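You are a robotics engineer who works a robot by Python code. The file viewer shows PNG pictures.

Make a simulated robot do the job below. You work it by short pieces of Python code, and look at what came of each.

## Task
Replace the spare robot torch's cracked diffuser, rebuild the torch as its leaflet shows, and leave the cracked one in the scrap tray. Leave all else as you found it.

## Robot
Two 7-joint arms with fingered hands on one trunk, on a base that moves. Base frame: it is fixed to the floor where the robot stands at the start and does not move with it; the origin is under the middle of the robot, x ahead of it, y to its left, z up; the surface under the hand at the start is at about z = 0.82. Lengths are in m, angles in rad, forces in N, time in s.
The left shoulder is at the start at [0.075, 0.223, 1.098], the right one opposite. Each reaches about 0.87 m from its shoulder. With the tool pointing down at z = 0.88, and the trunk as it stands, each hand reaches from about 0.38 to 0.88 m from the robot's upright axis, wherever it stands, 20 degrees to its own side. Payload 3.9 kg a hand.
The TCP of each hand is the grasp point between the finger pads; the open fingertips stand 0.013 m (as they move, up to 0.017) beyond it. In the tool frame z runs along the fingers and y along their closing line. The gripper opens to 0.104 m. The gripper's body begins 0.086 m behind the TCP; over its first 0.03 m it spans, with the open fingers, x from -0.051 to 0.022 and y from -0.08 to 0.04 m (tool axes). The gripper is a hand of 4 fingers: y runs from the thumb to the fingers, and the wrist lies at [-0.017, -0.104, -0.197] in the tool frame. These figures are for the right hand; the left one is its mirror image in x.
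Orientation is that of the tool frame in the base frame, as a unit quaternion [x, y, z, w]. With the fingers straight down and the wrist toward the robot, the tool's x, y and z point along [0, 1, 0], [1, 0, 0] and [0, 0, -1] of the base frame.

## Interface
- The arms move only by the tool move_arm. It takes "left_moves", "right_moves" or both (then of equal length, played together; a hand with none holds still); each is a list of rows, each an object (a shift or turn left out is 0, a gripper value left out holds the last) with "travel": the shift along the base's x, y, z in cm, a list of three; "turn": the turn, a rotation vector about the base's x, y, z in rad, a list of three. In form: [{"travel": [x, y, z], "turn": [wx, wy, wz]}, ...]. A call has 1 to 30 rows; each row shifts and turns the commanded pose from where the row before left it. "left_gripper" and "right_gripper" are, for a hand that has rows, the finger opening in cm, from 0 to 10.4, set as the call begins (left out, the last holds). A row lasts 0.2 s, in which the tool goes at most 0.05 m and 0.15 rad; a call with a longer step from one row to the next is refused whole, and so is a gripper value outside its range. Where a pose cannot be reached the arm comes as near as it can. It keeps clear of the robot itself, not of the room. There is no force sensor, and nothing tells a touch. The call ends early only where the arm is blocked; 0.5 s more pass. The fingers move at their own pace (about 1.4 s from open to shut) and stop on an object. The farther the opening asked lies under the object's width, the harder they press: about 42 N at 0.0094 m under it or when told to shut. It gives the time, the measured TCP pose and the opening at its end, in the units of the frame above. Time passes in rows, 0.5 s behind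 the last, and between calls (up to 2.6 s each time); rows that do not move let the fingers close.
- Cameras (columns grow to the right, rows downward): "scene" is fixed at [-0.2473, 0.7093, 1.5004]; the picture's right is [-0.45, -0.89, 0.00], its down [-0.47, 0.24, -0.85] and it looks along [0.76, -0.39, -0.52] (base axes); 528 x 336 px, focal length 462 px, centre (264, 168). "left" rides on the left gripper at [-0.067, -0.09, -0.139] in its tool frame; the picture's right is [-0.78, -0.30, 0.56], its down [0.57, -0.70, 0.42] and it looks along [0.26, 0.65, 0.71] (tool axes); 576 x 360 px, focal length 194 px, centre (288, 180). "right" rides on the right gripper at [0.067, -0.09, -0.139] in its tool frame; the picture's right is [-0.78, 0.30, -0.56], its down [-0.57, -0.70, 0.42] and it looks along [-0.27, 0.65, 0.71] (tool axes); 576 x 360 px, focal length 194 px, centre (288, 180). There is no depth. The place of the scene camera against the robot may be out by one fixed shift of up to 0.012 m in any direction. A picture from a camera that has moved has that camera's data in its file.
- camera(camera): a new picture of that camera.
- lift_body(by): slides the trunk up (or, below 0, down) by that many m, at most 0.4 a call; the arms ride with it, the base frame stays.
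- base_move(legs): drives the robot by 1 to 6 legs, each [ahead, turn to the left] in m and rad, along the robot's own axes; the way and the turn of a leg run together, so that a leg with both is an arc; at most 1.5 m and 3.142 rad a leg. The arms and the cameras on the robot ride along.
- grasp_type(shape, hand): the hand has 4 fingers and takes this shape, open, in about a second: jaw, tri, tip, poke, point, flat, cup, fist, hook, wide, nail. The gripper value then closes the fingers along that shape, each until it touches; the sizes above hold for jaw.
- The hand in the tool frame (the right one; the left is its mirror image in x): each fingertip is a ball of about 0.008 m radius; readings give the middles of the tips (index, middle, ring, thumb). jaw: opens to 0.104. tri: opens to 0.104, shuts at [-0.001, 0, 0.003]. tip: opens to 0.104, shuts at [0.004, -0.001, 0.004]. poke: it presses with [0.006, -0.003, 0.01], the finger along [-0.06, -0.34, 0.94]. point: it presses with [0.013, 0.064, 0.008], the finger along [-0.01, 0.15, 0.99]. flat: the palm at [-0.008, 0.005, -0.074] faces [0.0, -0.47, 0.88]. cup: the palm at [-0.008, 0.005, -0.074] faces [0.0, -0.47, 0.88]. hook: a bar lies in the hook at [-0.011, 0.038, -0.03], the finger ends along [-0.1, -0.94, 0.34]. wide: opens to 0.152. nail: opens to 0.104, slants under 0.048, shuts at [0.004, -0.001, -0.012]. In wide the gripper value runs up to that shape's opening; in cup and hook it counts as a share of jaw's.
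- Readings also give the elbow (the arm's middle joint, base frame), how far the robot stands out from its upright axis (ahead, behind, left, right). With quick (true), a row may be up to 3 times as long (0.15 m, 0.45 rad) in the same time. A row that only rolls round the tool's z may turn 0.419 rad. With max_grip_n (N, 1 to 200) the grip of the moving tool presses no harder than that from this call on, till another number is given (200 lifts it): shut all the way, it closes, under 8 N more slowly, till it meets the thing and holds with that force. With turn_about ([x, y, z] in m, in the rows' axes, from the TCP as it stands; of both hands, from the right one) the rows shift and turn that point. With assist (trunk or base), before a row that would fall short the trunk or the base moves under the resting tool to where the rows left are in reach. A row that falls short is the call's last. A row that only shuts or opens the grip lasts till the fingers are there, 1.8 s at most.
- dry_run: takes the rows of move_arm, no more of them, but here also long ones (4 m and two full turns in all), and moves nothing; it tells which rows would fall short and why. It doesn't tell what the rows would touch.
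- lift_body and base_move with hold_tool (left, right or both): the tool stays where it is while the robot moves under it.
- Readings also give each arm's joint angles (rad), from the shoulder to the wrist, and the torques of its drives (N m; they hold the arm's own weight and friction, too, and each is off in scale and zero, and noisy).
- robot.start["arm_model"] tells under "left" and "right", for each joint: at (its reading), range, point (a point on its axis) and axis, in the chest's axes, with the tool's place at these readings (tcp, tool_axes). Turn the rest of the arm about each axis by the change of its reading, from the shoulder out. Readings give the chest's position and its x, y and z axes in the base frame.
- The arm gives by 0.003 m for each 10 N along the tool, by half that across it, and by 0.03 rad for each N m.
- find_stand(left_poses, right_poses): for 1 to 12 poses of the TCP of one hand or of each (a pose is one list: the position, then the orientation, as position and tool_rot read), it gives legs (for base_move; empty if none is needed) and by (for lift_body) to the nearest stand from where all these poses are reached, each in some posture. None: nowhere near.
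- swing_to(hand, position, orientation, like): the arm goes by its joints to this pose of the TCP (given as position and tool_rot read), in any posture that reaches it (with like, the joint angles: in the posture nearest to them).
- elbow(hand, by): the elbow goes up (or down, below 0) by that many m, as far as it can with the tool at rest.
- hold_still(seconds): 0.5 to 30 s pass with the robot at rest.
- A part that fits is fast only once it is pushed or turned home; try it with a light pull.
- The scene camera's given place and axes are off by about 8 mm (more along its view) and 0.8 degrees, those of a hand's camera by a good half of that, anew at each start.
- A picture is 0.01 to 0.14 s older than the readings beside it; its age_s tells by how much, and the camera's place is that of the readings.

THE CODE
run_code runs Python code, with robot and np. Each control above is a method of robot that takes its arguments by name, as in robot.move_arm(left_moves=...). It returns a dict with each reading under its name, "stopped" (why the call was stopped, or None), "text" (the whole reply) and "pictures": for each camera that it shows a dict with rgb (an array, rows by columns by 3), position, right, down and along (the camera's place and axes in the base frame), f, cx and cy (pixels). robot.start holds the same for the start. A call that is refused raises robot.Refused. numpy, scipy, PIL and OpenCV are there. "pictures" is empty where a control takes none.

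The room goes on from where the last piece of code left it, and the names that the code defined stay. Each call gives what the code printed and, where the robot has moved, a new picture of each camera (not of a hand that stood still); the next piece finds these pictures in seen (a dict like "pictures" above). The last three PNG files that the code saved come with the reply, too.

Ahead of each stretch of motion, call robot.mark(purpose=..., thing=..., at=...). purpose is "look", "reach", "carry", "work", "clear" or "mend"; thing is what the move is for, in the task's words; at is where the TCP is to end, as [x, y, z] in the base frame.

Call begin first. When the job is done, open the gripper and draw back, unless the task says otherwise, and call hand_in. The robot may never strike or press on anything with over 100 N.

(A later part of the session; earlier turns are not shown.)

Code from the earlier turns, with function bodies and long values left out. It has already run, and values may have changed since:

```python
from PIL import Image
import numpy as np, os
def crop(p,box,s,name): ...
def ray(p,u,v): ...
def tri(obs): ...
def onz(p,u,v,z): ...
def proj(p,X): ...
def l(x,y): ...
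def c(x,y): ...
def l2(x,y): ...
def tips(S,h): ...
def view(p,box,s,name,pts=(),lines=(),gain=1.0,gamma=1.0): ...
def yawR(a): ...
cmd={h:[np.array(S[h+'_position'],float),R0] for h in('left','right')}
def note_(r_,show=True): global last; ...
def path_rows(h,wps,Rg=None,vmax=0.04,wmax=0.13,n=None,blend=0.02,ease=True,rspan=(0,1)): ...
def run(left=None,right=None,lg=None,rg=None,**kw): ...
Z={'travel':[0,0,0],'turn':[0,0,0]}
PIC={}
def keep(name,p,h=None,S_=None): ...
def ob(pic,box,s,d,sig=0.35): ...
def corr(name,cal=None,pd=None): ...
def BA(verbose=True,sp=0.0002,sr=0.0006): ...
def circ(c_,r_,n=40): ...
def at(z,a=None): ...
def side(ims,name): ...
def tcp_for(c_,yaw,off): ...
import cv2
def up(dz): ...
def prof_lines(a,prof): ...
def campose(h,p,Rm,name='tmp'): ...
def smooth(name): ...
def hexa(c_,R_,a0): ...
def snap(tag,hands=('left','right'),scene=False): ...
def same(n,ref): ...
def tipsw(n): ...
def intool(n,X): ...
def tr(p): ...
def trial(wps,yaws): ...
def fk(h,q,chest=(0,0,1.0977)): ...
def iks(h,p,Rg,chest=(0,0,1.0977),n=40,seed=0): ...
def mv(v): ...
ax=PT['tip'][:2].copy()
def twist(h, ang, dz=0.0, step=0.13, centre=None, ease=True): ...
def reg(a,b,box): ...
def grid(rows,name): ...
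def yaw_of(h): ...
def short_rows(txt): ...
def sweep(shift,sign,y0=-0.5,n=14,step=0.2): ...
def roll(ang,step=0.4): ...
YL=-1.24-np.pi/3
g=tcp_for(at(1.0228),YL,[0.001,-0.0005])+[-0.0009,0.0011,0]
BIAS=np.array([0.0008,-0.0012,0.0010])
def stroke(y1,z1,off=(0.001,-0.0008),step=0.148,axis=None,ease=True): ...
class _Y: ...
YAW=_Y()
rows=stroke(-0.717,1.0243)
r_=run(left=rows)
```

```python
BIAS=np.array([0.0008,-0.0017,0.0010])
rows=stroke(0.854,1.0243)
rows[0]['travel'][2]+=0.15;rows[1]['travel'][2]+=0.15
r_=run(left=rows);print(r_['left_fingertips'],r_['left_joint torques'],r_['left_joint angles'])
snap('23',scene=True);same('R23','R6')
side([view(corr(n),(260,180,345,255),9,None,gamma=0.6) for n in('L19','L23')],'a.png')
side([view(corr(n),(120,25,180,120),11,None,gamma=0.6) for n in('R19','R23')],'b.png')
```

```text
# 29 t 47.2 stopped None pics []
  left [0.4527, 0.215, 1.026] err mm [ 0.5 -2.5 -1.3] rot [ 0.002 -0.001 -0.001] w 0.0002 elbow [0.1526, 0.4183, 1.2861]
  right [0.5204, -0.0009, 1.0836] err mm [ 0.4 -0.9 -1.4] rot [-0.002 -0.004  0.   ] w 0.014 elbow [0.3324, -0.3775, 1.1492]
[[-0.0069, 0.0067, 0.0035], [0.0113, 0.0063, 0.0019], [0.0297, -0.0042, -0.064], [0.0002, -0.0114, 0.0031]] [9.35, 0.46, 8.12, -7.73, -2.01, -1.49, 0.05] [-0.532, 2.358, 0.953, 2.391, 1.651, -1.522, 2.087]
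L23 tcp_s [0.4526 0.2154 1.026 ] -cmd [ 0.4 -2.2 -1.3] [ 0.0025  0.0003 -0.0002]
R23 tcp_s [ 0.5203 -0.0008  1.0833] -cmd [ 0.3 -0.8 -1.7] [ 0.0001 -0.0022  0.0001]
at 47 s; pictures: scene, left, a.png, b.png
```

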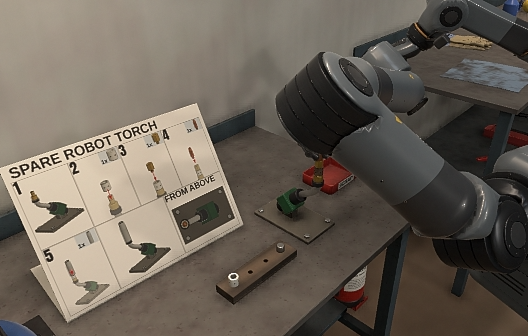

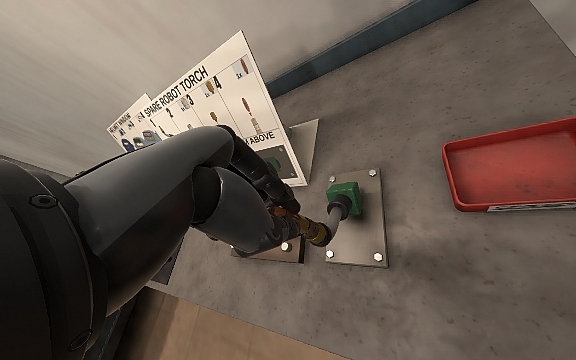

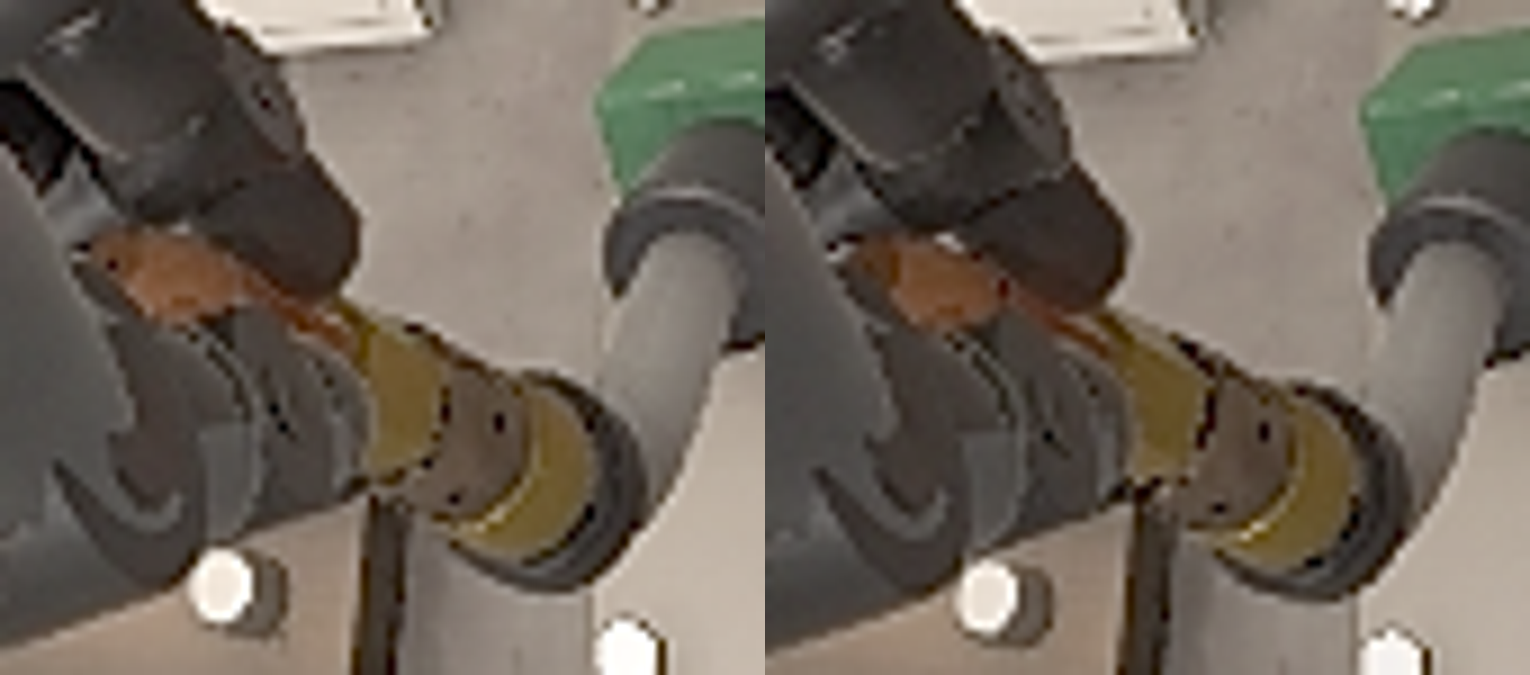

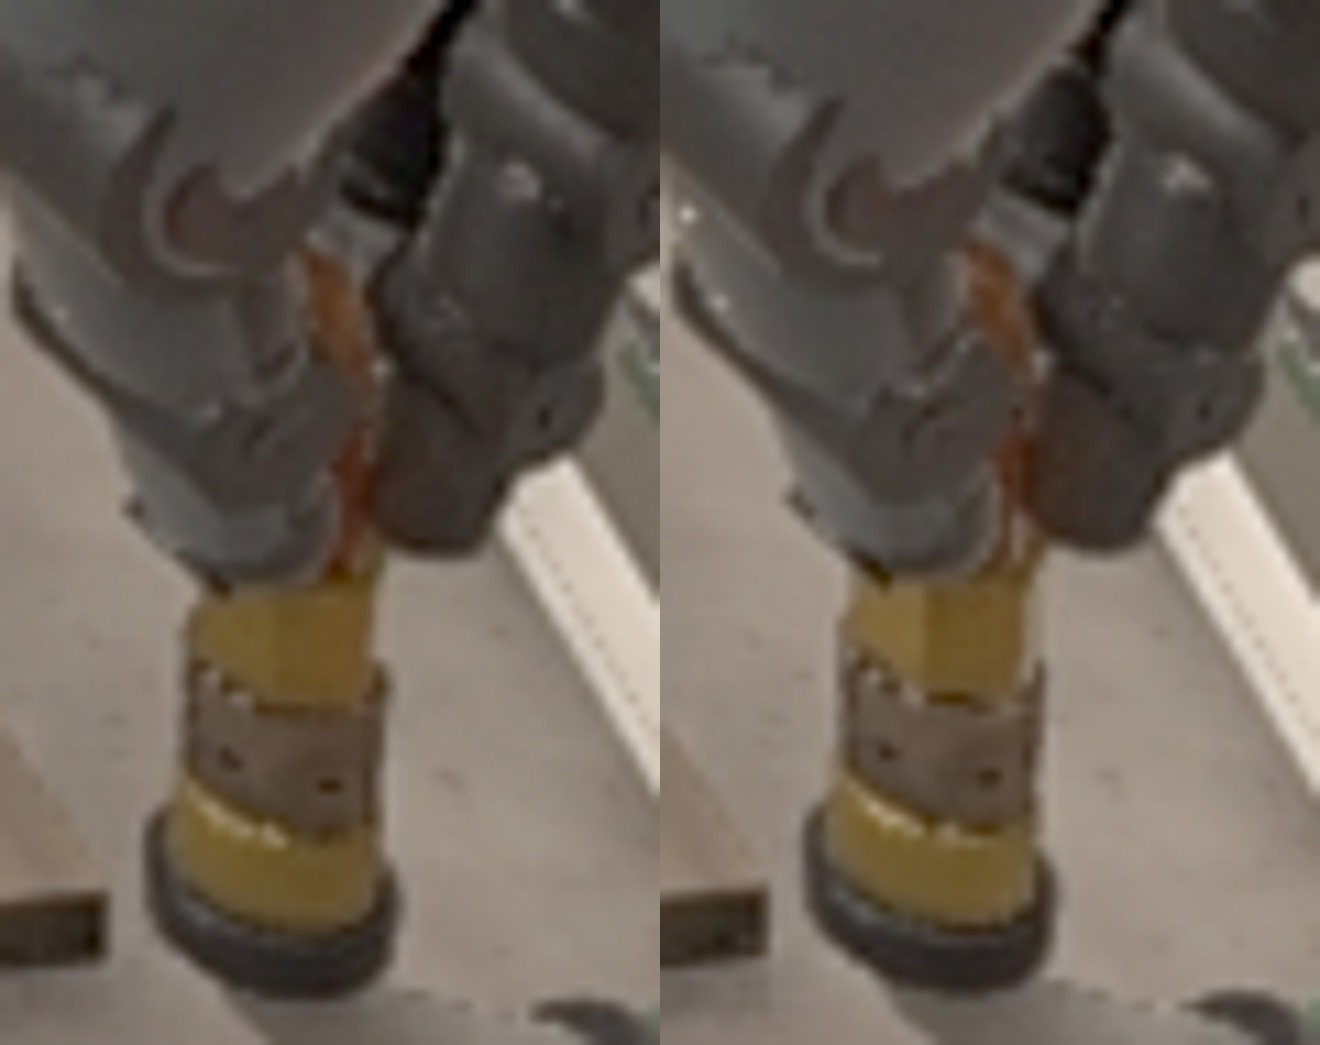

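```python
rows=[up(-0.003)]+roll(-0.75)
r_=run(left=rows,lg=2.4);print(r_['left_fingertips'],r_['left_joint torques'],r_['left_joint angles'])
snap('24',scene=True);same('R24','R6')
def aligned(n,ref,box,s,rbox,gamma=0.6):
    d,cc=reg(ref,n,rbox)
    M=np.float32([[1/s,0,box[0]+d[0]+0.5/s-0.5],[0,1/s,box[1]+d[1]+0.5/s-0.5]])
    a=cv2.warpAffine(PIC[n]['rgb'],M,(int((box[2]-box[0])*s),int((box[3]-box[1])*s)),flags=cv2.INTER_CUBIC|cv2.WARP_INVERSE_MAP)
    return Image.fromarray(((a/255.)**gamma*255).astype(np.uint8))
side([aligned(n,'R7',(133,44,163,104),17,(131,98,160,120)) for n in('R7','R24','R23')],'a.png')
side([view(corr(n),(260,180,345,255),9,None,gamma=0.6) for n in('L7','L24')],'b.png')
```

```text
# 30 t 48.4 stopped None pics []
  left [0.4545, 0.2163, 1.0254] err mm [ 2.3 -1.2  1.1] rot [ 0.009 -0.002 -0.004] w 0.0259 elbow [0.1107, 0.4773, 1.2208]
  right [0.5198, -0.0004, 1.0832] err mm [-0.2 -0.4 -1.8] rot [ 0.001 -0.003  0.   ] w 0.014 elbow [0.3324, -0.3775, 1.1492]
[[-0.0086, 0.0216, 0.0039], [0.0109, 0.0185, 0.0044], [0.0298, -0.0074, -0.0576], [0.0009, -0.0223, 0.0021]] [6.09, 3.86, 7.33, -4.7, -1.21, 0.21, 0.04] [-0.51, 2.012, 0.873, 2.501, 1.447, -1.197, 1.309]
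L24 tcp_s [0.454  0.2162 1.0252] -cmd [ 1.9 -1.4  0.9] [ 0.0097 -0.0032 -0.0035]
R24 tcp_s [0.5196 0.0005 1.0832] -cmd [-0.4  0.5 -1.8] [ 0.0005 -0.0027  0.0006]
at 48 s; pictures: scene, left, a.png, b.png
```

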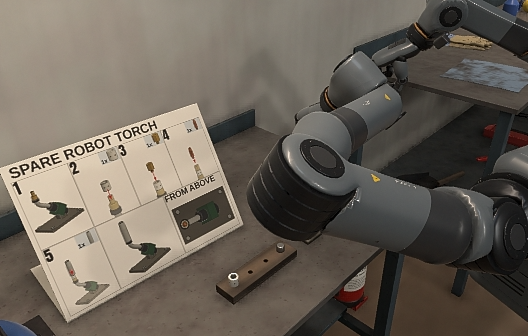

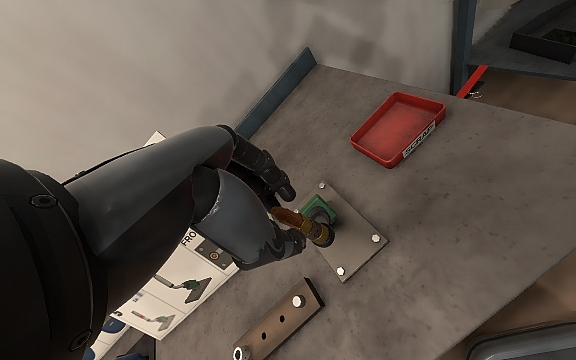

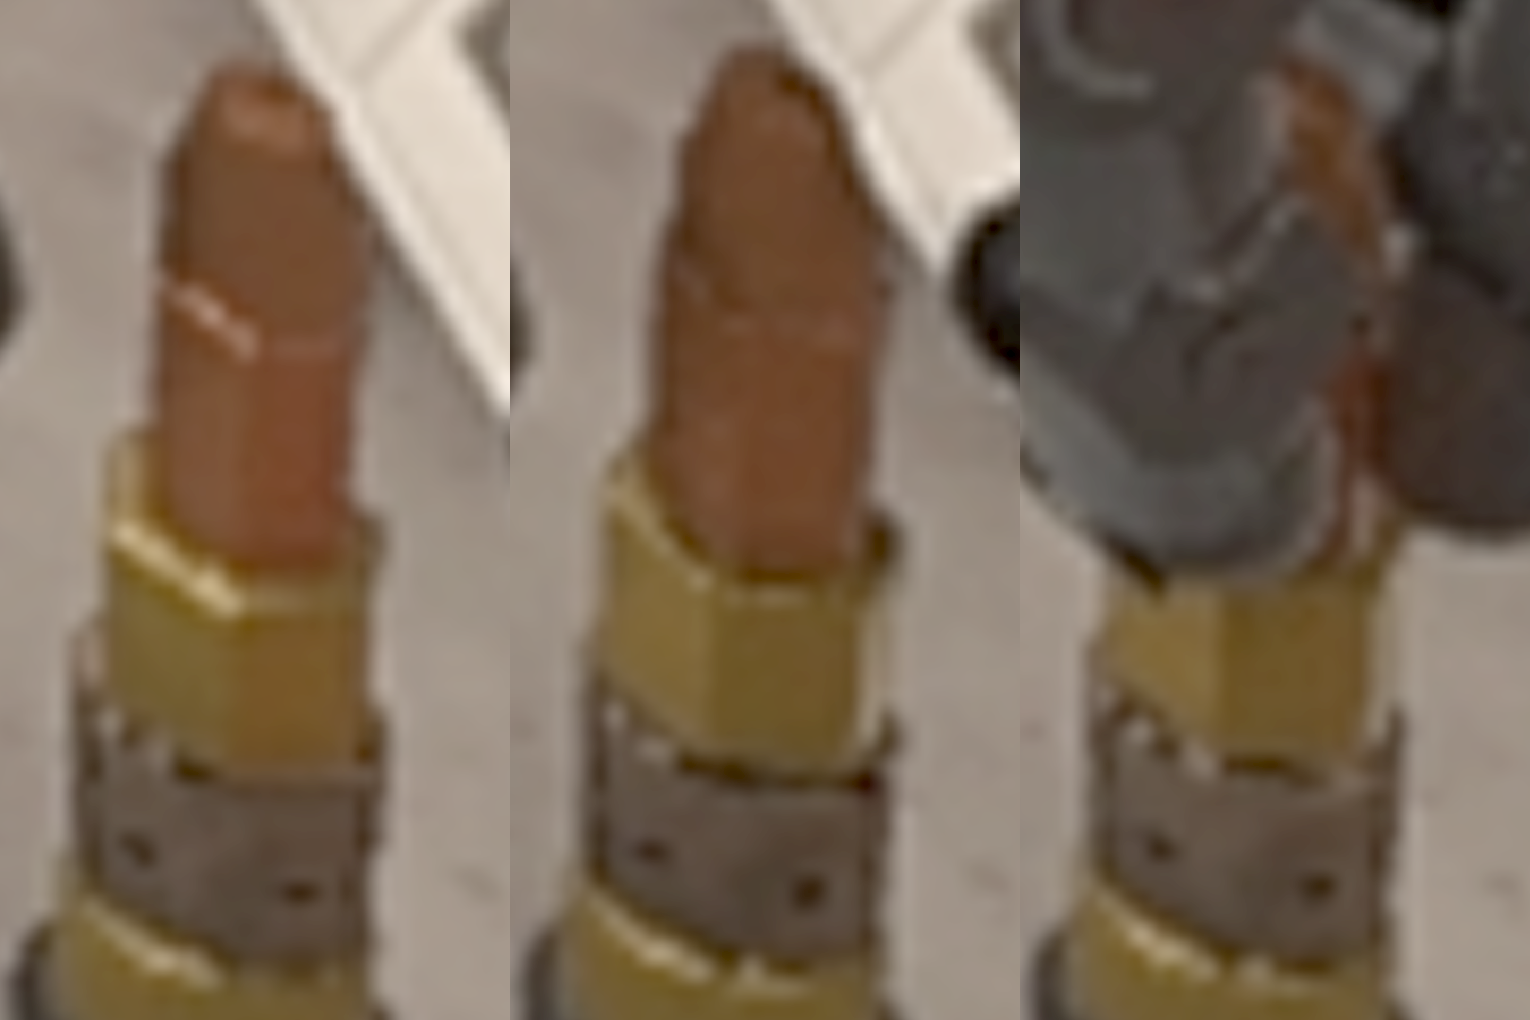

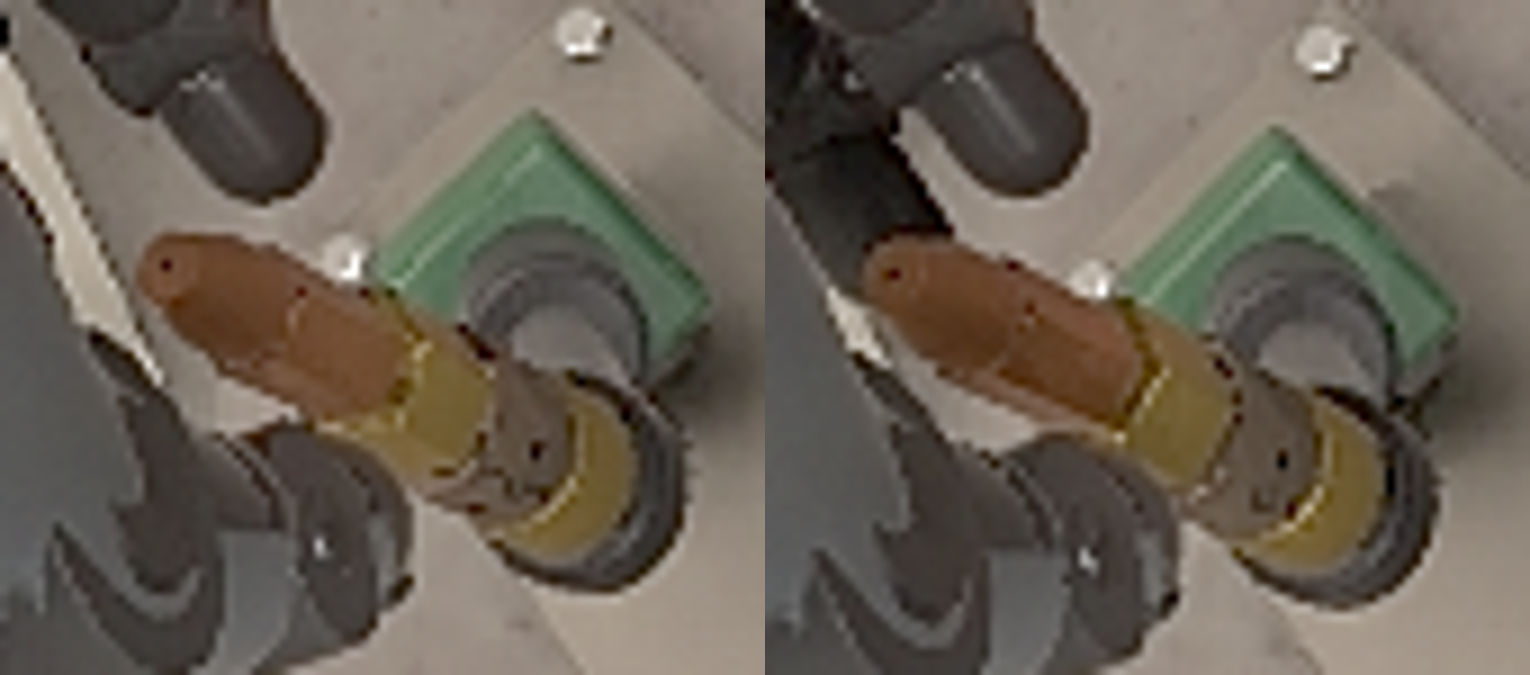

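```python
Y0=-2.288;Y1=Y0+np.pi
def regrip(y,z,off=(0.001,-0.0003),w=2.4,force=20,bias=(0.0012,-0.0008),first=()):
    g=tcp_for(np.r_[ax-np.array(bias),z],y,off)
    dy=y-yaw_of('left')
    rows=list(first)+roll(dy)+[mv(g-cmd['left'][0])]
    r_=run(left=rows,lg=w)
    return r_
r_=regrip(Y0,1.0243)
r_=run(left=[Z,Z],lg=0,max_grip_n=20);print(r_['left_fingertips'])
BIAS=np.array([0.0008,-0.0013,0.0010])
rows=stroke(Y1,1.0255)
rows[1]['travel'][2]+=0.08;rows[2]['travel'][2]+=0.08
r_=run(left=rows);print(r_['left_fingertips'],r_['left_joint torques'],r_['left_joint angles'])
snap('25',scene=True);same('R25','R6')
side([aligned(n,'R7',(133,39,163,104),15,(131,98,160,120)) for n in('R7','R23','R25')],'a.png')
side([view(corr(n),(260,180,345,255),9,None,gamma=0.6) for n in('L23','L25')],'b.png')
```

```text
# 31 t 50.4 stopped None pics []
  left [0.4515, 0.2163, 1.025] err mm [ 2.  -0.8  0.7] rot [-0.005 -0.007 -0.   ] w 0.027 elbow [0.2079, 0.4052, 1.2672]
  right [0.5193, -0.0004, 1.084] err mm [-0.7 -0.4 -1. ] rot [ 0.001 -0.003  0.   ] w 0.014 elbow [0.3324, -0.3775, 1.1492]
# 32 t 52.5 stopped None pics []
  left [0.452, 0.216, 1.0245] err mm [ 2.5 -1.1  0.2] rot [-0.004 -0.005  0.004] w 0.0026 elbow [0.2079, 0.4052, 1.2672]
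  right [0.5194, -0.0004, 1.0837] err mm [-0.6 -0.4 -1.3] rot [ 0.001 -0.003  0.   ] w 0.014 elbow [0.3324, -0.3775, 1.1492]
[[-0.007, 0.0079, 0.0035], [0.0108, 0.0062, 0.0033], [0.0303, -0.007, -0.0626], [0.0002, -0.0111, 0.0022]]
# 33 t 57.3 stopped None pics []
  left [0.4535, 0.2139, 1.0265] err mm [ 1.3 -3.2 -0.6] rot [ 0.004  0.    -0.002] w 0.0014 elbow [0.154, 0.4151, 1.2931]
  right [0.52, -0.0006, 1.084] err mm [ 0.  -0.6 -1. ] rot [ 0.001 -0.003  0.   ] w 0.014 elbow [0.3291, -0.3756, 1.1507]
[[-0.0069, 0.0078, 0.0043], [0.0109, 0.0053, 0.0023], [0.0304, -0.0052, -0.0642], [0.0002, -0.0111, 0.0022]] [9.57, 1.36, 8.0, -8.89, -2.52, -0.81, 0.2] [-0.506, 2.37, 0.927, 2.391, 1.662, -1.508, 2.084]
L25 tcp_s [0.453  0.2142 1.0264] -cmd [ 0.8 -3.  -0.7] [ 0.0046  0.0008 -0.0022]
R25 tcp_s [0.5199 0.0001 1.0841] -cmd [-0.1  0.1 -0.9] [ 0.001  -0.003   0.0001]
at 57 s; pictures: scene, left, a.png, b.png
```

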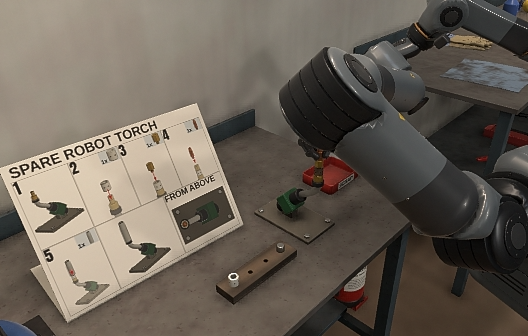

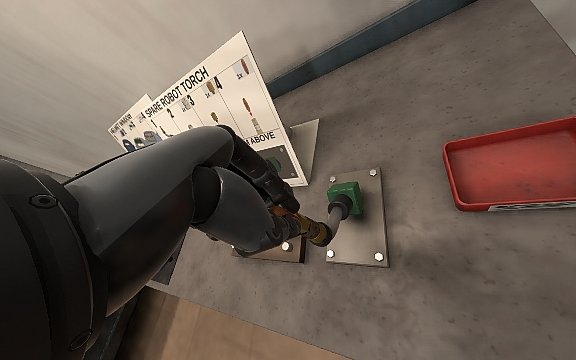

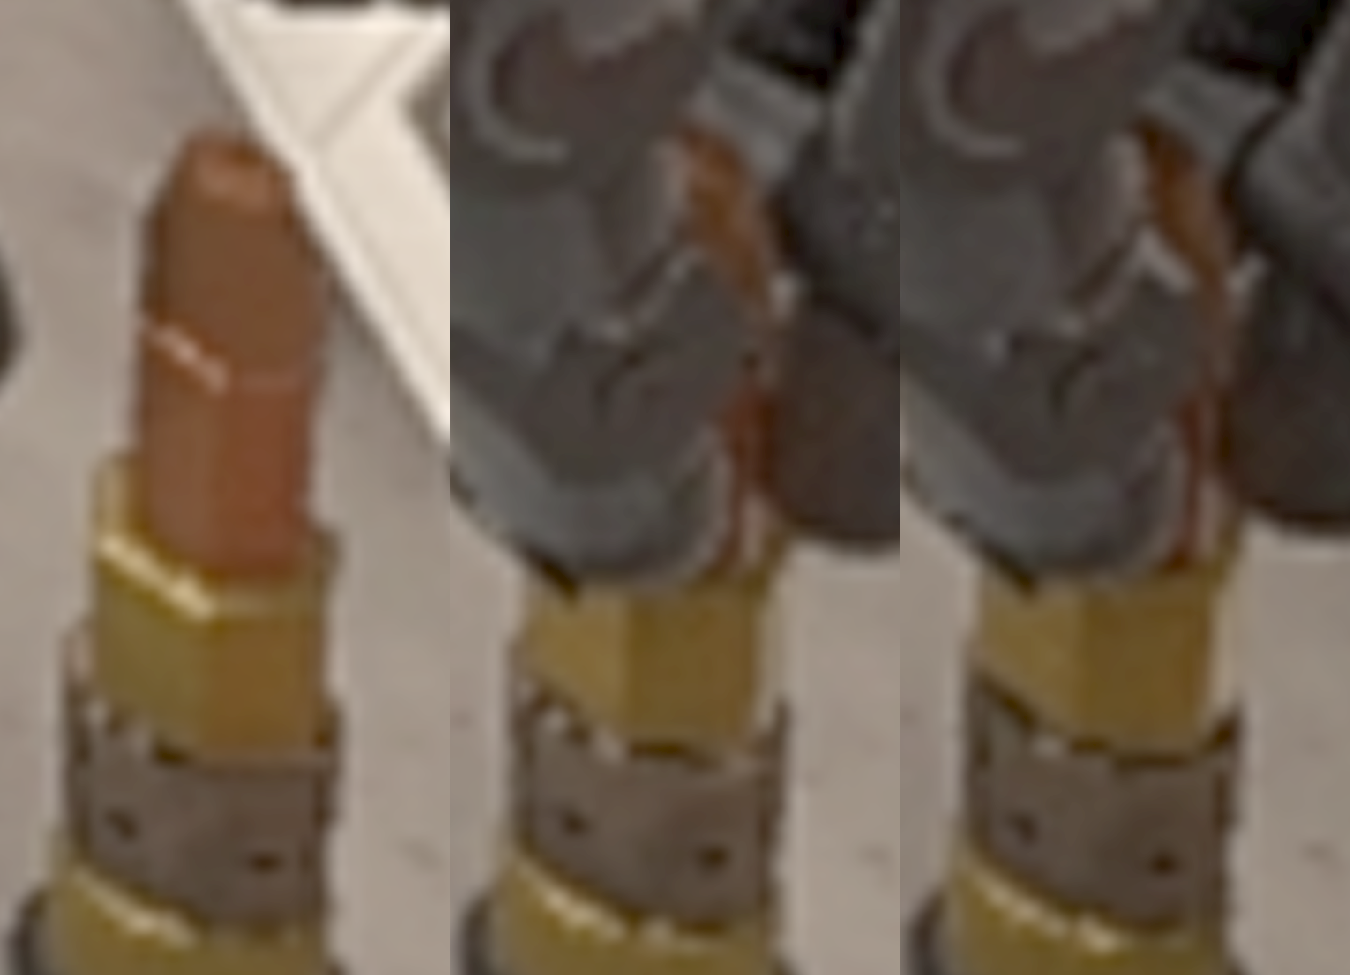

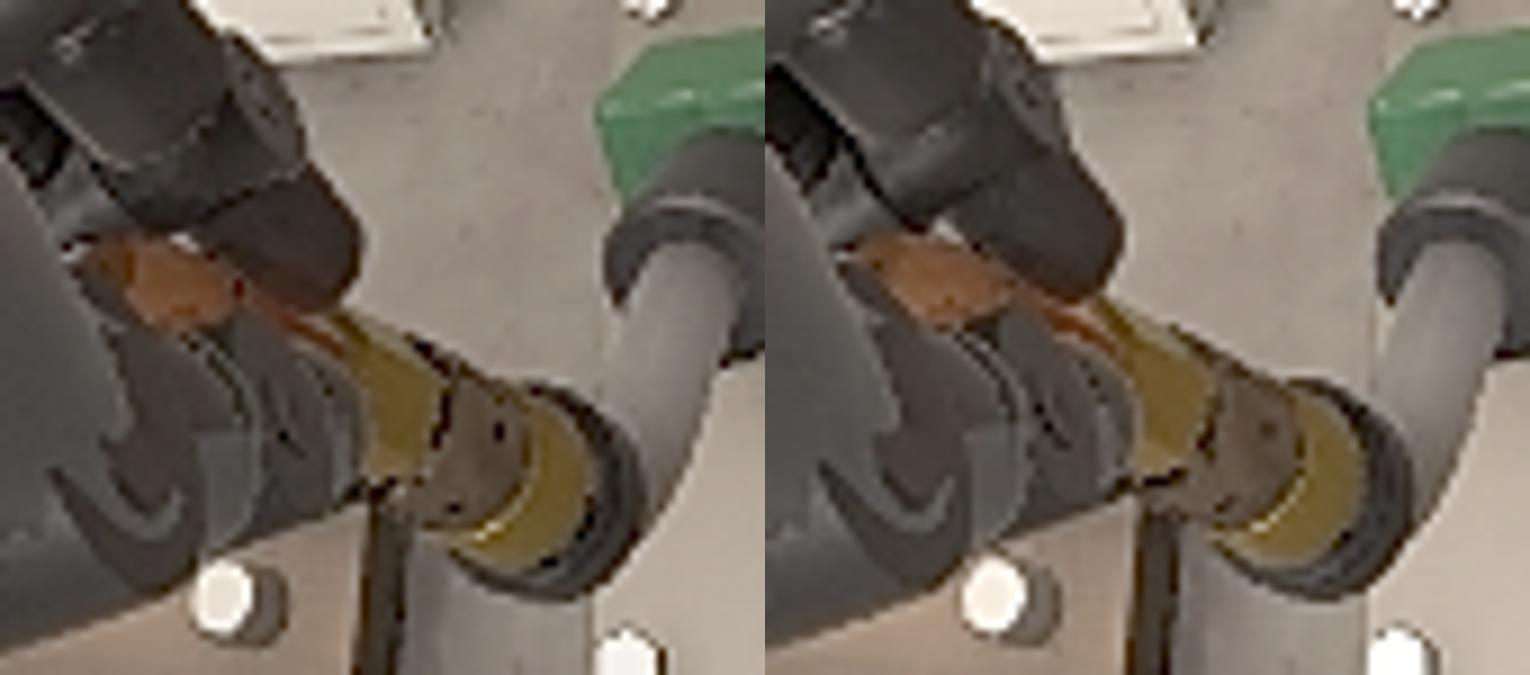

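```python
ax=np.array([0.4521,0.2157]);BIAS=np.array([0.0012,-0.0011,0.0010]);OFF=(0.001,0.0001)
def regrip(y,z,w=2.4,first=(),off=None):
    g=tcp_for(np.r_[ax-BIAS[:2],z],y,off or OFF)
    rows=list(first)+roll(y-yaw_of('left'))
    p=cmd['left'][0]+sum([np.array(f['travel'])/100 for f in first],np.zeros(3))
    return run(left=rows+[mv(g-p)],lg=w)
r_=regrip(Y0,1.0245,first=[up(-0.002)])
snap('26');same('R26','R6')
r_=run(left=[Z],lg=0,max_grip_n=20);print(r_['left_fingertips'])
rows=stroke(Y1,1.0252,off=OFF)
rows[1]['travel'][2]+=0.1;rows[2]['travel'][2]+=0.1
r_=run(left=rows);print(r_['left_fingertips'],r_['left_joint torques'],r_['left_joint angles'])
snap('27',scene=True);same('R27','R6')
side([aligned(n,'R7',(133,39,163,104),12,(131,98,160,120)) for n in('R21','R26','R25','R27')],'a.png')
grid([[view(corr(n),(260,180,345,255),9,None,gamma=0.6) for n in r] for r in(('L21','L26'),('L25','L27'))],'b.png')
```

```text
# 34 t 59.9 stopped None pics []
  left [0.4516, 0.2176, 1.0258] err mm [1.4 0.1 1.3] rot [-0.004 -0.005 -0.   ] w 0.0259 elbow [0.2063, 0.4039, 1.269]
  right [0.5183, -0.0001, 1.084] err mm [-1.7 -0.1 -1. ] rot [ 0.001 -0.003  0.   ] w 0.014 elbow [0.333, -0.3802, 1.1505]
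L26 tcp_s [0.4513 0.2182 1.0267] -cmd [1.  0.7 2.2] [-0.0044 -0.0059 -0.0006]
R26 tcp_s [0.5187 0.0001 1.0835] -cmd [-1.3  0.1 -1.5] [ 0.0002 -0.0032 -0.0005]
# 35 t 61.4 stopped None pics []
  left [0.4522, 0.2171, 1.0266] err mm [ 2.  -0.4  2.1] rot [-0.002 -0.006 -0.   ] w 0.0051 elbow [0.2063, 0.4039, 1.269]
  right [0.5194, 0.0, 1.0842] err mm [-0.6 -0.  -0.8] rot [ 0.001 -0.003  0.   ] w 0.014 elbow [0.333, -0.3802, 1.1505]
[[-0.0066, 0.009, 0.0041], [0.0113, 0.0072, 0.0029], [0.0301, -0.007, -0.0559], [-0.0002, -0.0109, 0.0013]]
# 36 t 66.3 stopped None pics []
  left [0.4527, 0.2143, 1.0278] err mm [ 1.1 -1.8  0.6] rot [ 0.004  0.    -0.002] w 0.003 elbow [0.1512, 0.4148, 1.2927]
  right [0.5194, -0.001, 1.0833] err mm [-0.6 -1.  -1.7] rot [ 0.001 -0.003  0.   ] w 0.0141 elbow [0.3314, -0.3754, 1.1497]
[[-0.0068, 0.0077, 0.0042], [0.0105, 0.0065, 0.0026], [0.0305, -0.0048, -0.0641], [-0.0005, -0.0118, 0.0023]] [8.46, 1.43, 7.38, -8.2, -2.04, -0.97, 0.14] [-0.499, 2.37, 0.923, 2.393, 1.663, -1.508, 2.082]
L27 tcp_s [0.4525 0.2149 1.0281] -cmd [ 0.9 -1.1  0.9] [ 0.0065  0.0009 -0.0032]
R27 tcp_s [ 0.5194 -0.001   1.0832] -cmd [-0.6 -1.  -1.8] [ 0.0005 -0.0031  0.0001]
at 66 s; pictures: scene, a.png, b.png
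```

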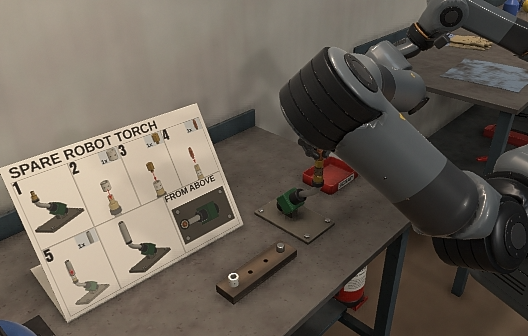

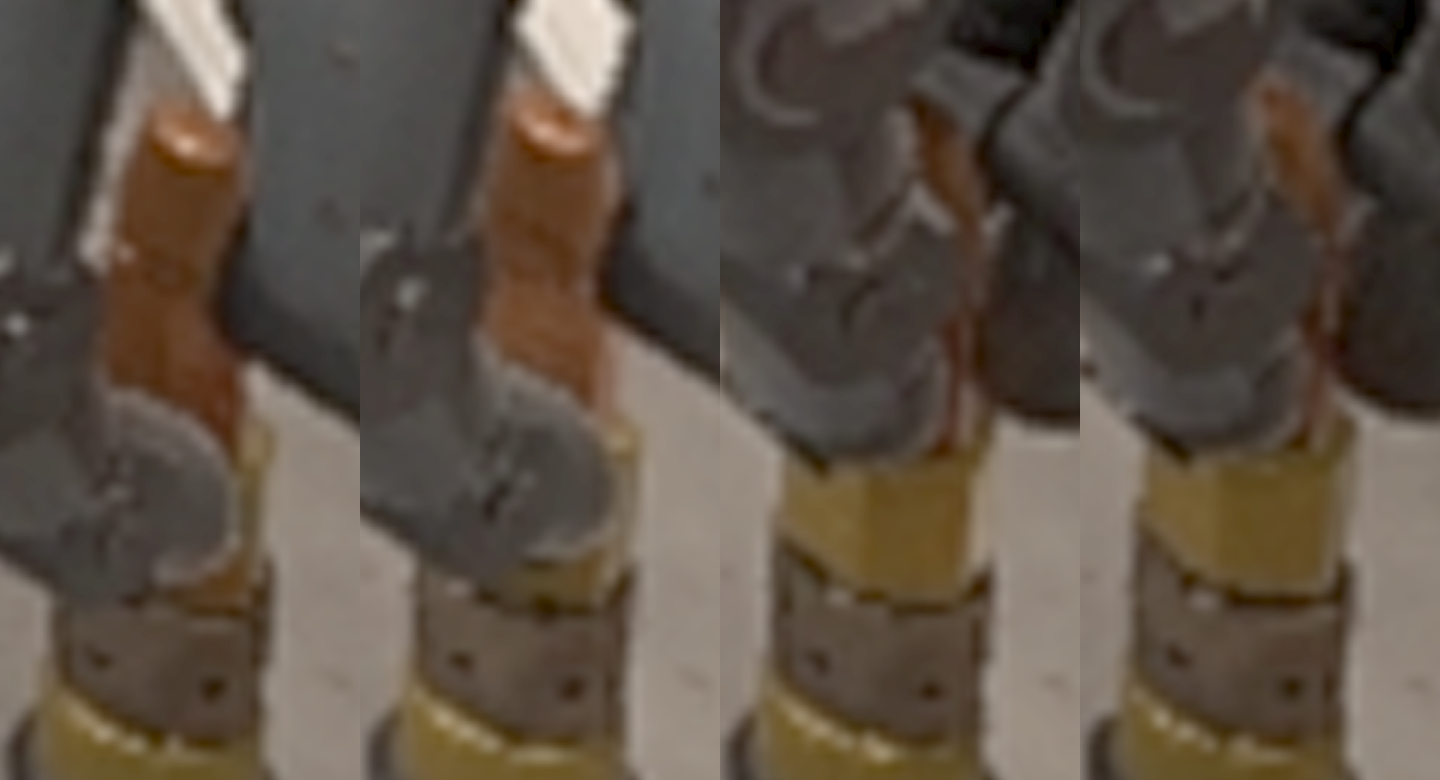

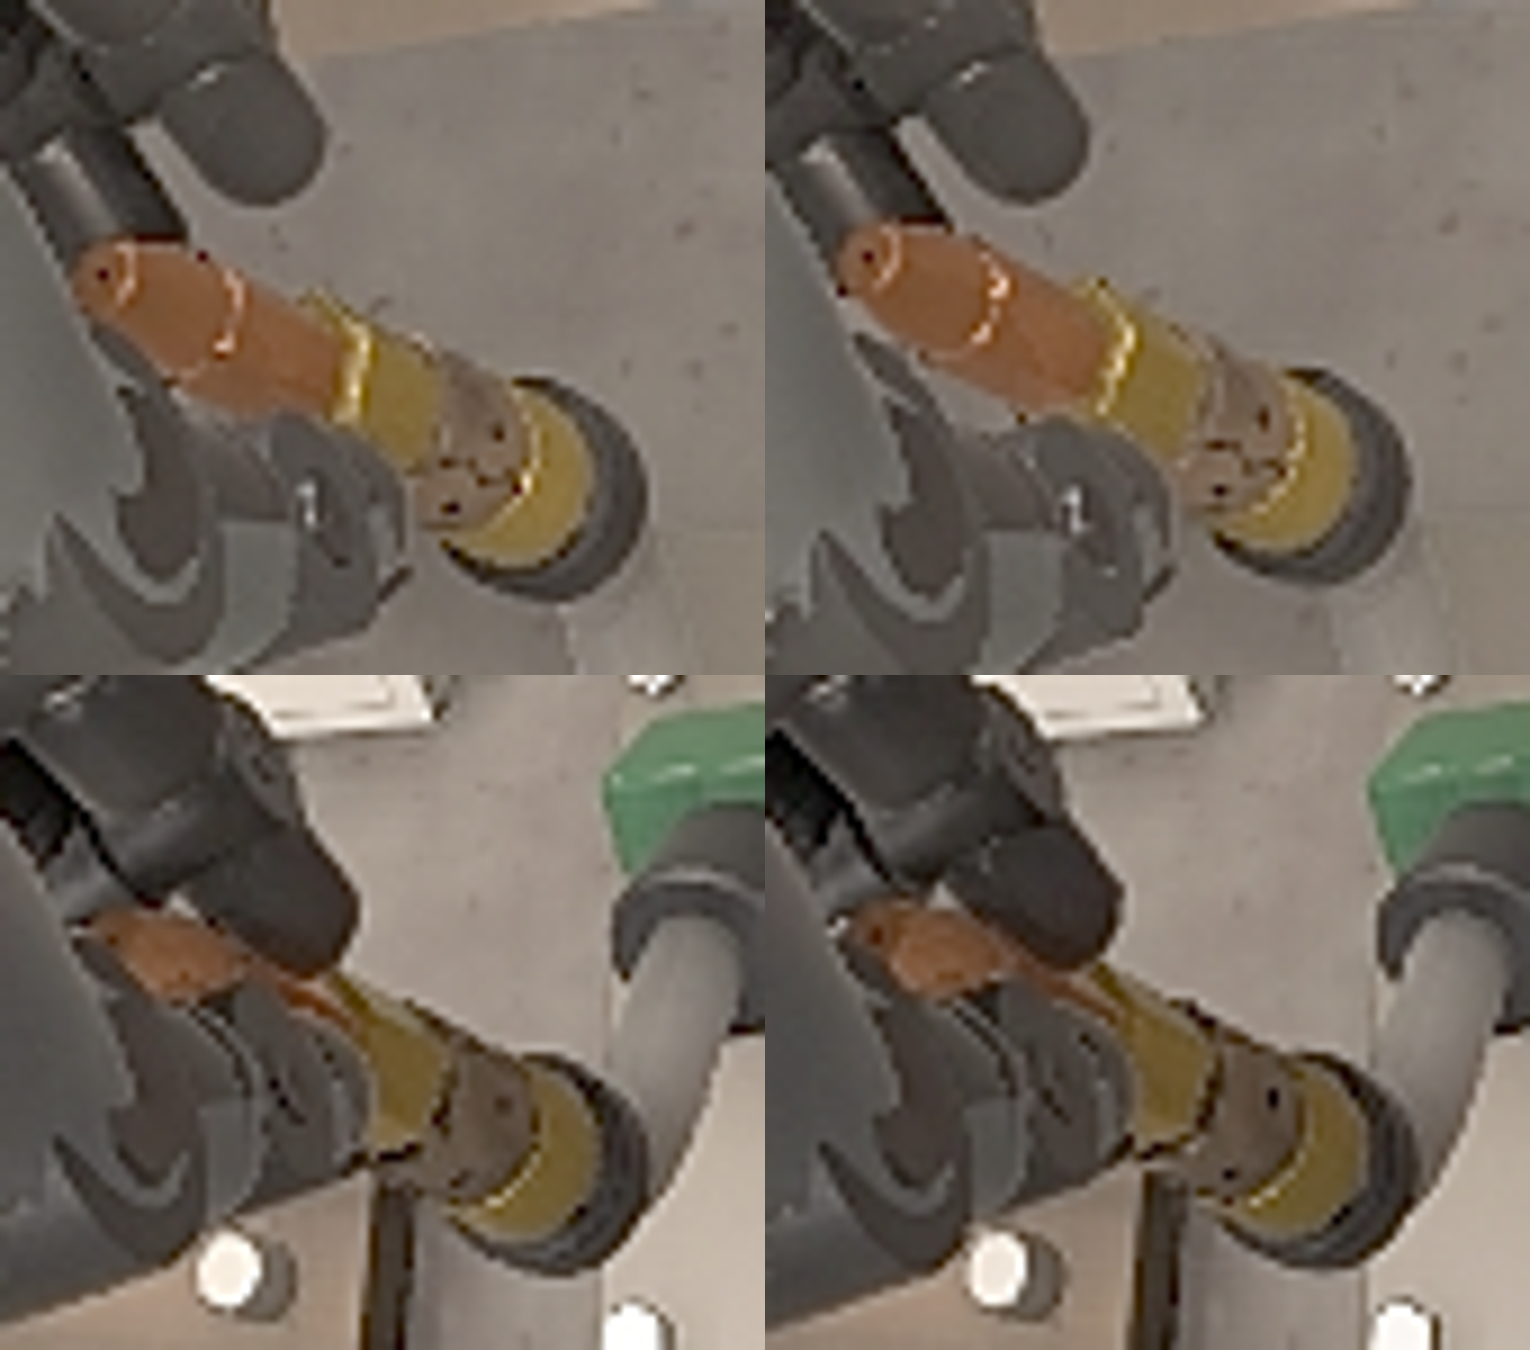

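```python
robot.mark(purpose='work',thing='contact tip: lift it out',at=list(cmd['left'][0]+[0,0,0.015]))
r_=run(left=[up(0.002),up(0.002)]);print(r_['left_fingertips'],r_['left_joint torques'])
snap('28',scene=True);same('R28','R6')
side([aligned(n,'R7',(128,30,168,104),14,(131,98,160,120)) for n in('R27','R28')],'a.png')
side([view(corr(n),(260,180,345,255),9,None,gamma=0.6) for n in('L27','L28')],'b.png')
```

```text
# 37 t 66.8 stopped None pics []
  left [0.4527, 0.2144, 1.0283] err mm [ 1.1 -1.7 -2.9] rot [ 0.006  0.004 -0.002] w 0.003 elbow [0.1512, 0.4148, 1.2927]
  right [0.5199, -0.0005, 1.0832] err mm [-0.1 -0.5 -1.8] rot [ 0.001 -0.003 -0.001] w 0.0141 elbow [0.3303, -0.3772, 1.1475]
[[-0.0068, 0.0077, 0.0042], [0.0105, 0.0065, 0.0026], [0.0305, -0.0048, -0.0641], [-0.0005, -0.0118, 0.0023]] [11.21, 0.65, 8.8, -10.05, -3.02, -1.88, 0.06]
L28 tcp_s [0.4524 0.2142 1.0281] -cmd [ 0.8 -1.9 -3.1] [ 0.0057  0.0045 -0.003 ]
R28 tcp_s [ 0.5203 -0.0005  1.084 ] -cmd [ 0.3 -0.5 -1. ] [ 0.0011 -0.0026 -0.0014]
at 67 s; pictures: scene, a.png, b.png
```

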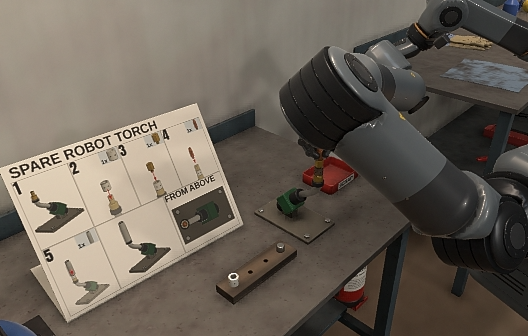

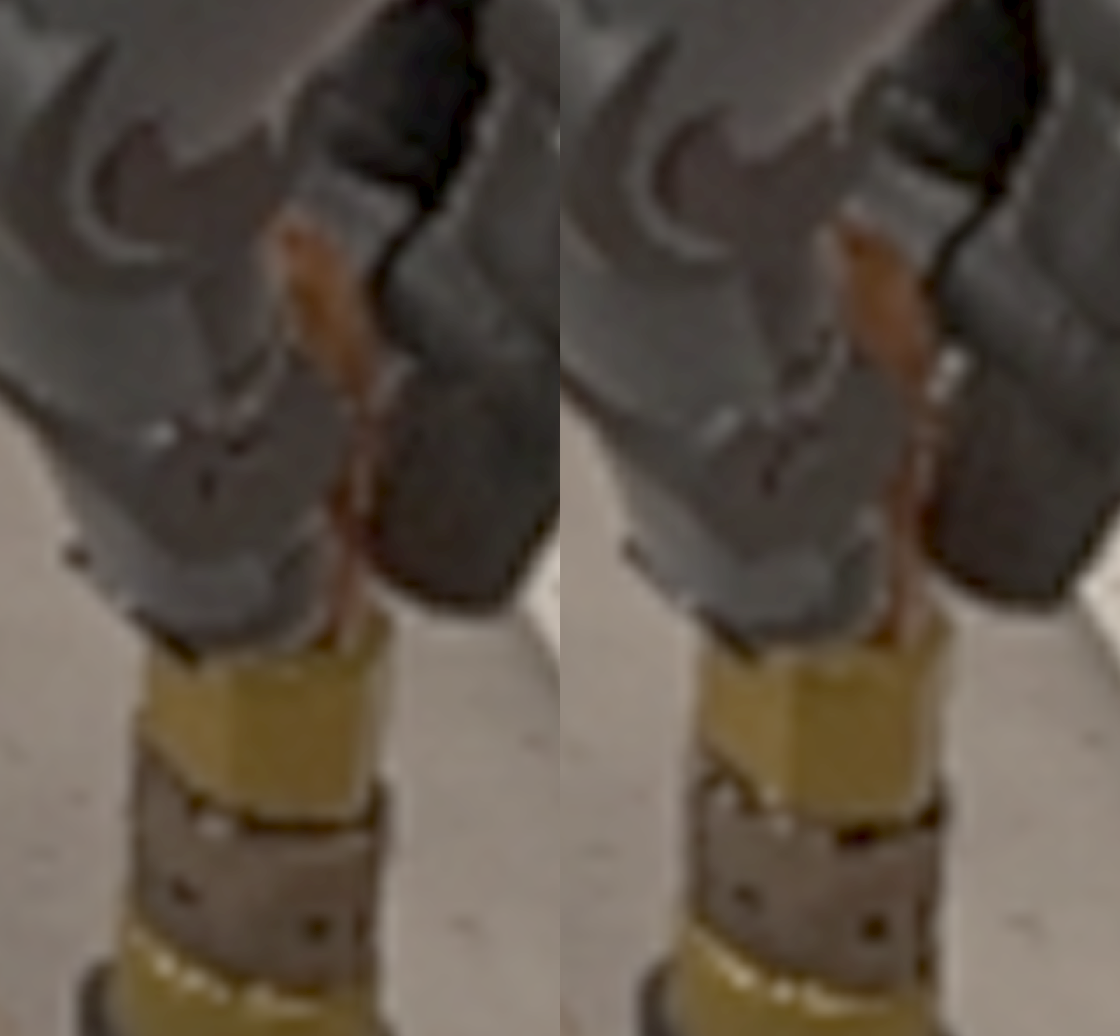

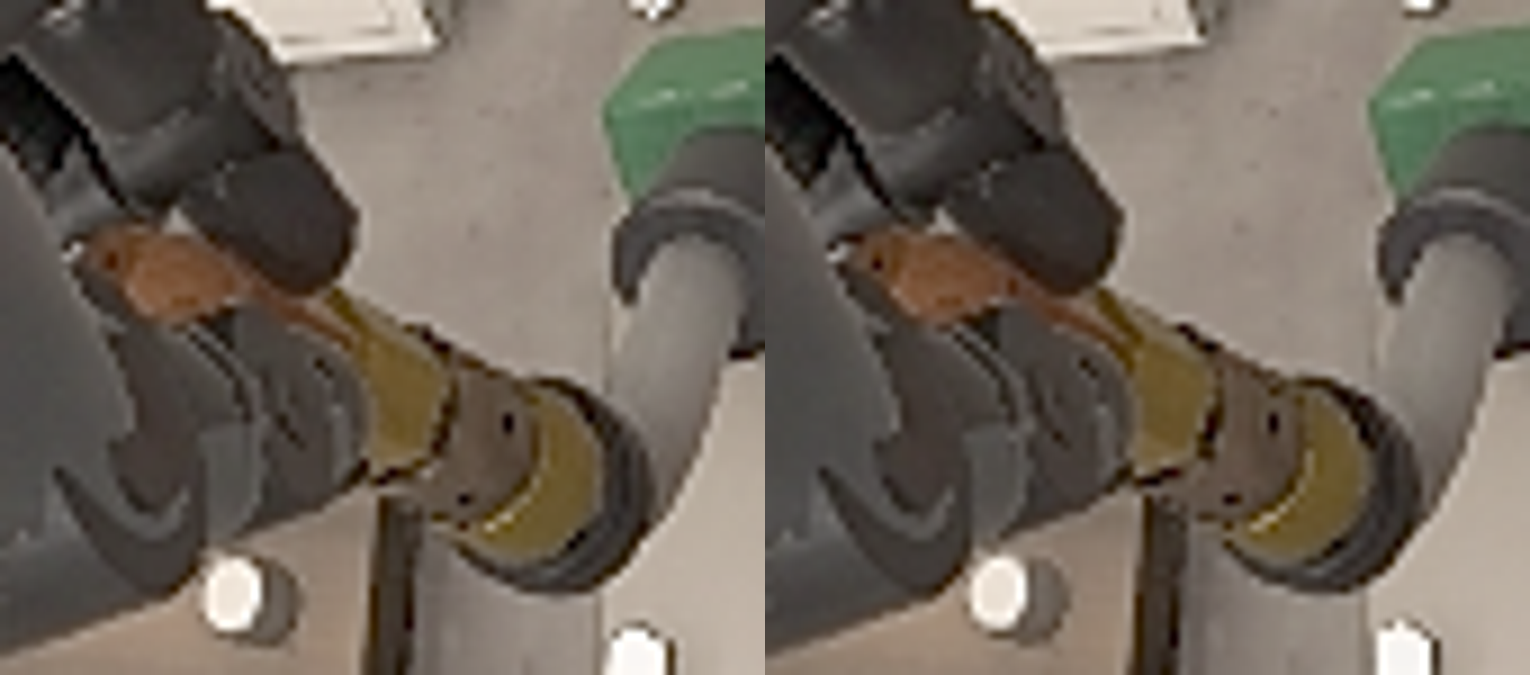

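```python
robot.mark(purpose='work',thing='contact tip: unscrew it',at=[0.451,0.217,1.029])
def unscrew(z,tag,first,force=20,w=2.4,pull=0.003,rise=0.0008,y0=None,y1=None):
    r_=regrip(Y0 if y0 is None else y0,z,w=w,first=first)
    snap(tag+'a');same('R'+tag+'a','R6')
    r_=run(left=[Z],lg=0,max_grip_n=force);print(r_['left_fingertips'])
    rows=stroke(Y1 if y1 is None else y1,z+rise,off=OFF)
    for i in(2,3,4):rows[i]['travel'][2]+=pull*100/3
    r_=run(left=rows);print(r_['left_fingertips'],r_['left_joint torques'])
    snap(tag);same('R'+tag,'R6')
unscrew(1.0252,'29',[up(-0.005)])
side([aligned(n,'R7',(133,34,163,104),12,(131,98,160,120)) for n in('R26','R29a','R28','R29')],'a.png')
grid([[view(corr(n),(260,180,345,255),9,None,gamma=0.6) for n in r] for r in(('L26','L29a'),('L28','L29'))],'b.png')
```

```text
# 38 t 69.4 stopped None pics []
  left [0.4508, 0.2169, 1.0268] err mm [ 0.6 -0.6  1.6] rot [-0.002 -0.006 -0.005] w 0.0255 elbow [0.2038, 0.4023, 1.2682]
  right [0.5193, 0.0002, 1.0848] err mm [-0.7  0.2 -0.2] rot [-0.001 -0.002 -0.001] w 0.0135 elbow [0.3303, -0.3772, 1.1475]
L29a tcp_s [0.4504 0.2176 1.0267] -cmd [0.2 0.  1.5] [-0.0038 -0.0061 -0.0057]
R29a tcp_s [0.5194 0.0005 1.0842] -cmd [-0.6  0.5 -0.8] [-0.0001 -0.0026 -0.0009]
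# 39 t 71.3 stopped None pics []
  left [0.4512, 0.2174, 1.0271] err mm [ 1.  -0.1  1.9] rot [-0.004 -0.005 -0.004] w 0.0025 elbow [0.2038, 0.4023, 1.2682]
  right [0.5198, 0.0002, 1.0845] err mm [-0.2  0.2 -0.5] rot [-0.001 -0.002 -0.001] w 0.0135 elbow [0.3303, -0.3772, 1.1475]
[[-0.0071, 0.0073, 0.0046], [0.0112, 0.0084, 0.0034], [0.0303, -0.0064, -0.0611], [-0.0003, -0.0115, 0.0027]]
# 40 t 76.1 stopped None pics []
  left [0.4551, 0.2134, 1.0283] err mm [ 3.5 -2.7 -0.7] rot [-0.002  0.005 -0.009] w 0.0 elbow [0.1509, 0.4131, 1.2905]
  right [0.5201, -0.0017, 1.0832] err mm [ 0.1 -1.7 -1.8] rot [ 0.002 -0.001 -0.001] w 0.0132 elbow [0.3295, -0.3736, 1.1487]
[[-0.007, 0.0065, 0.0033], [0.0102, 0.0079, 0.0052], [0.0301, -0.0053, -0.0641], [-0.0003, -0.0115, 0.0027]] [8.85, 1.29, 7.61, -7.7, -1.88, -1.32, 0.04]
L29 tcp_s [0.4539 0.2134 1.0287] -cmd [ 2.3 -2.6 -0.3] [-0.0013  0.0055 -0.0089]
R29 tcp_s [ 0.5201 -0.0009  1.0838] -cmd [ 0.1 -0.9 -1.2] [ 0.0013 -0.002  -0.001 ]
at 76 s; pictures: scene, a.png, b.png
```

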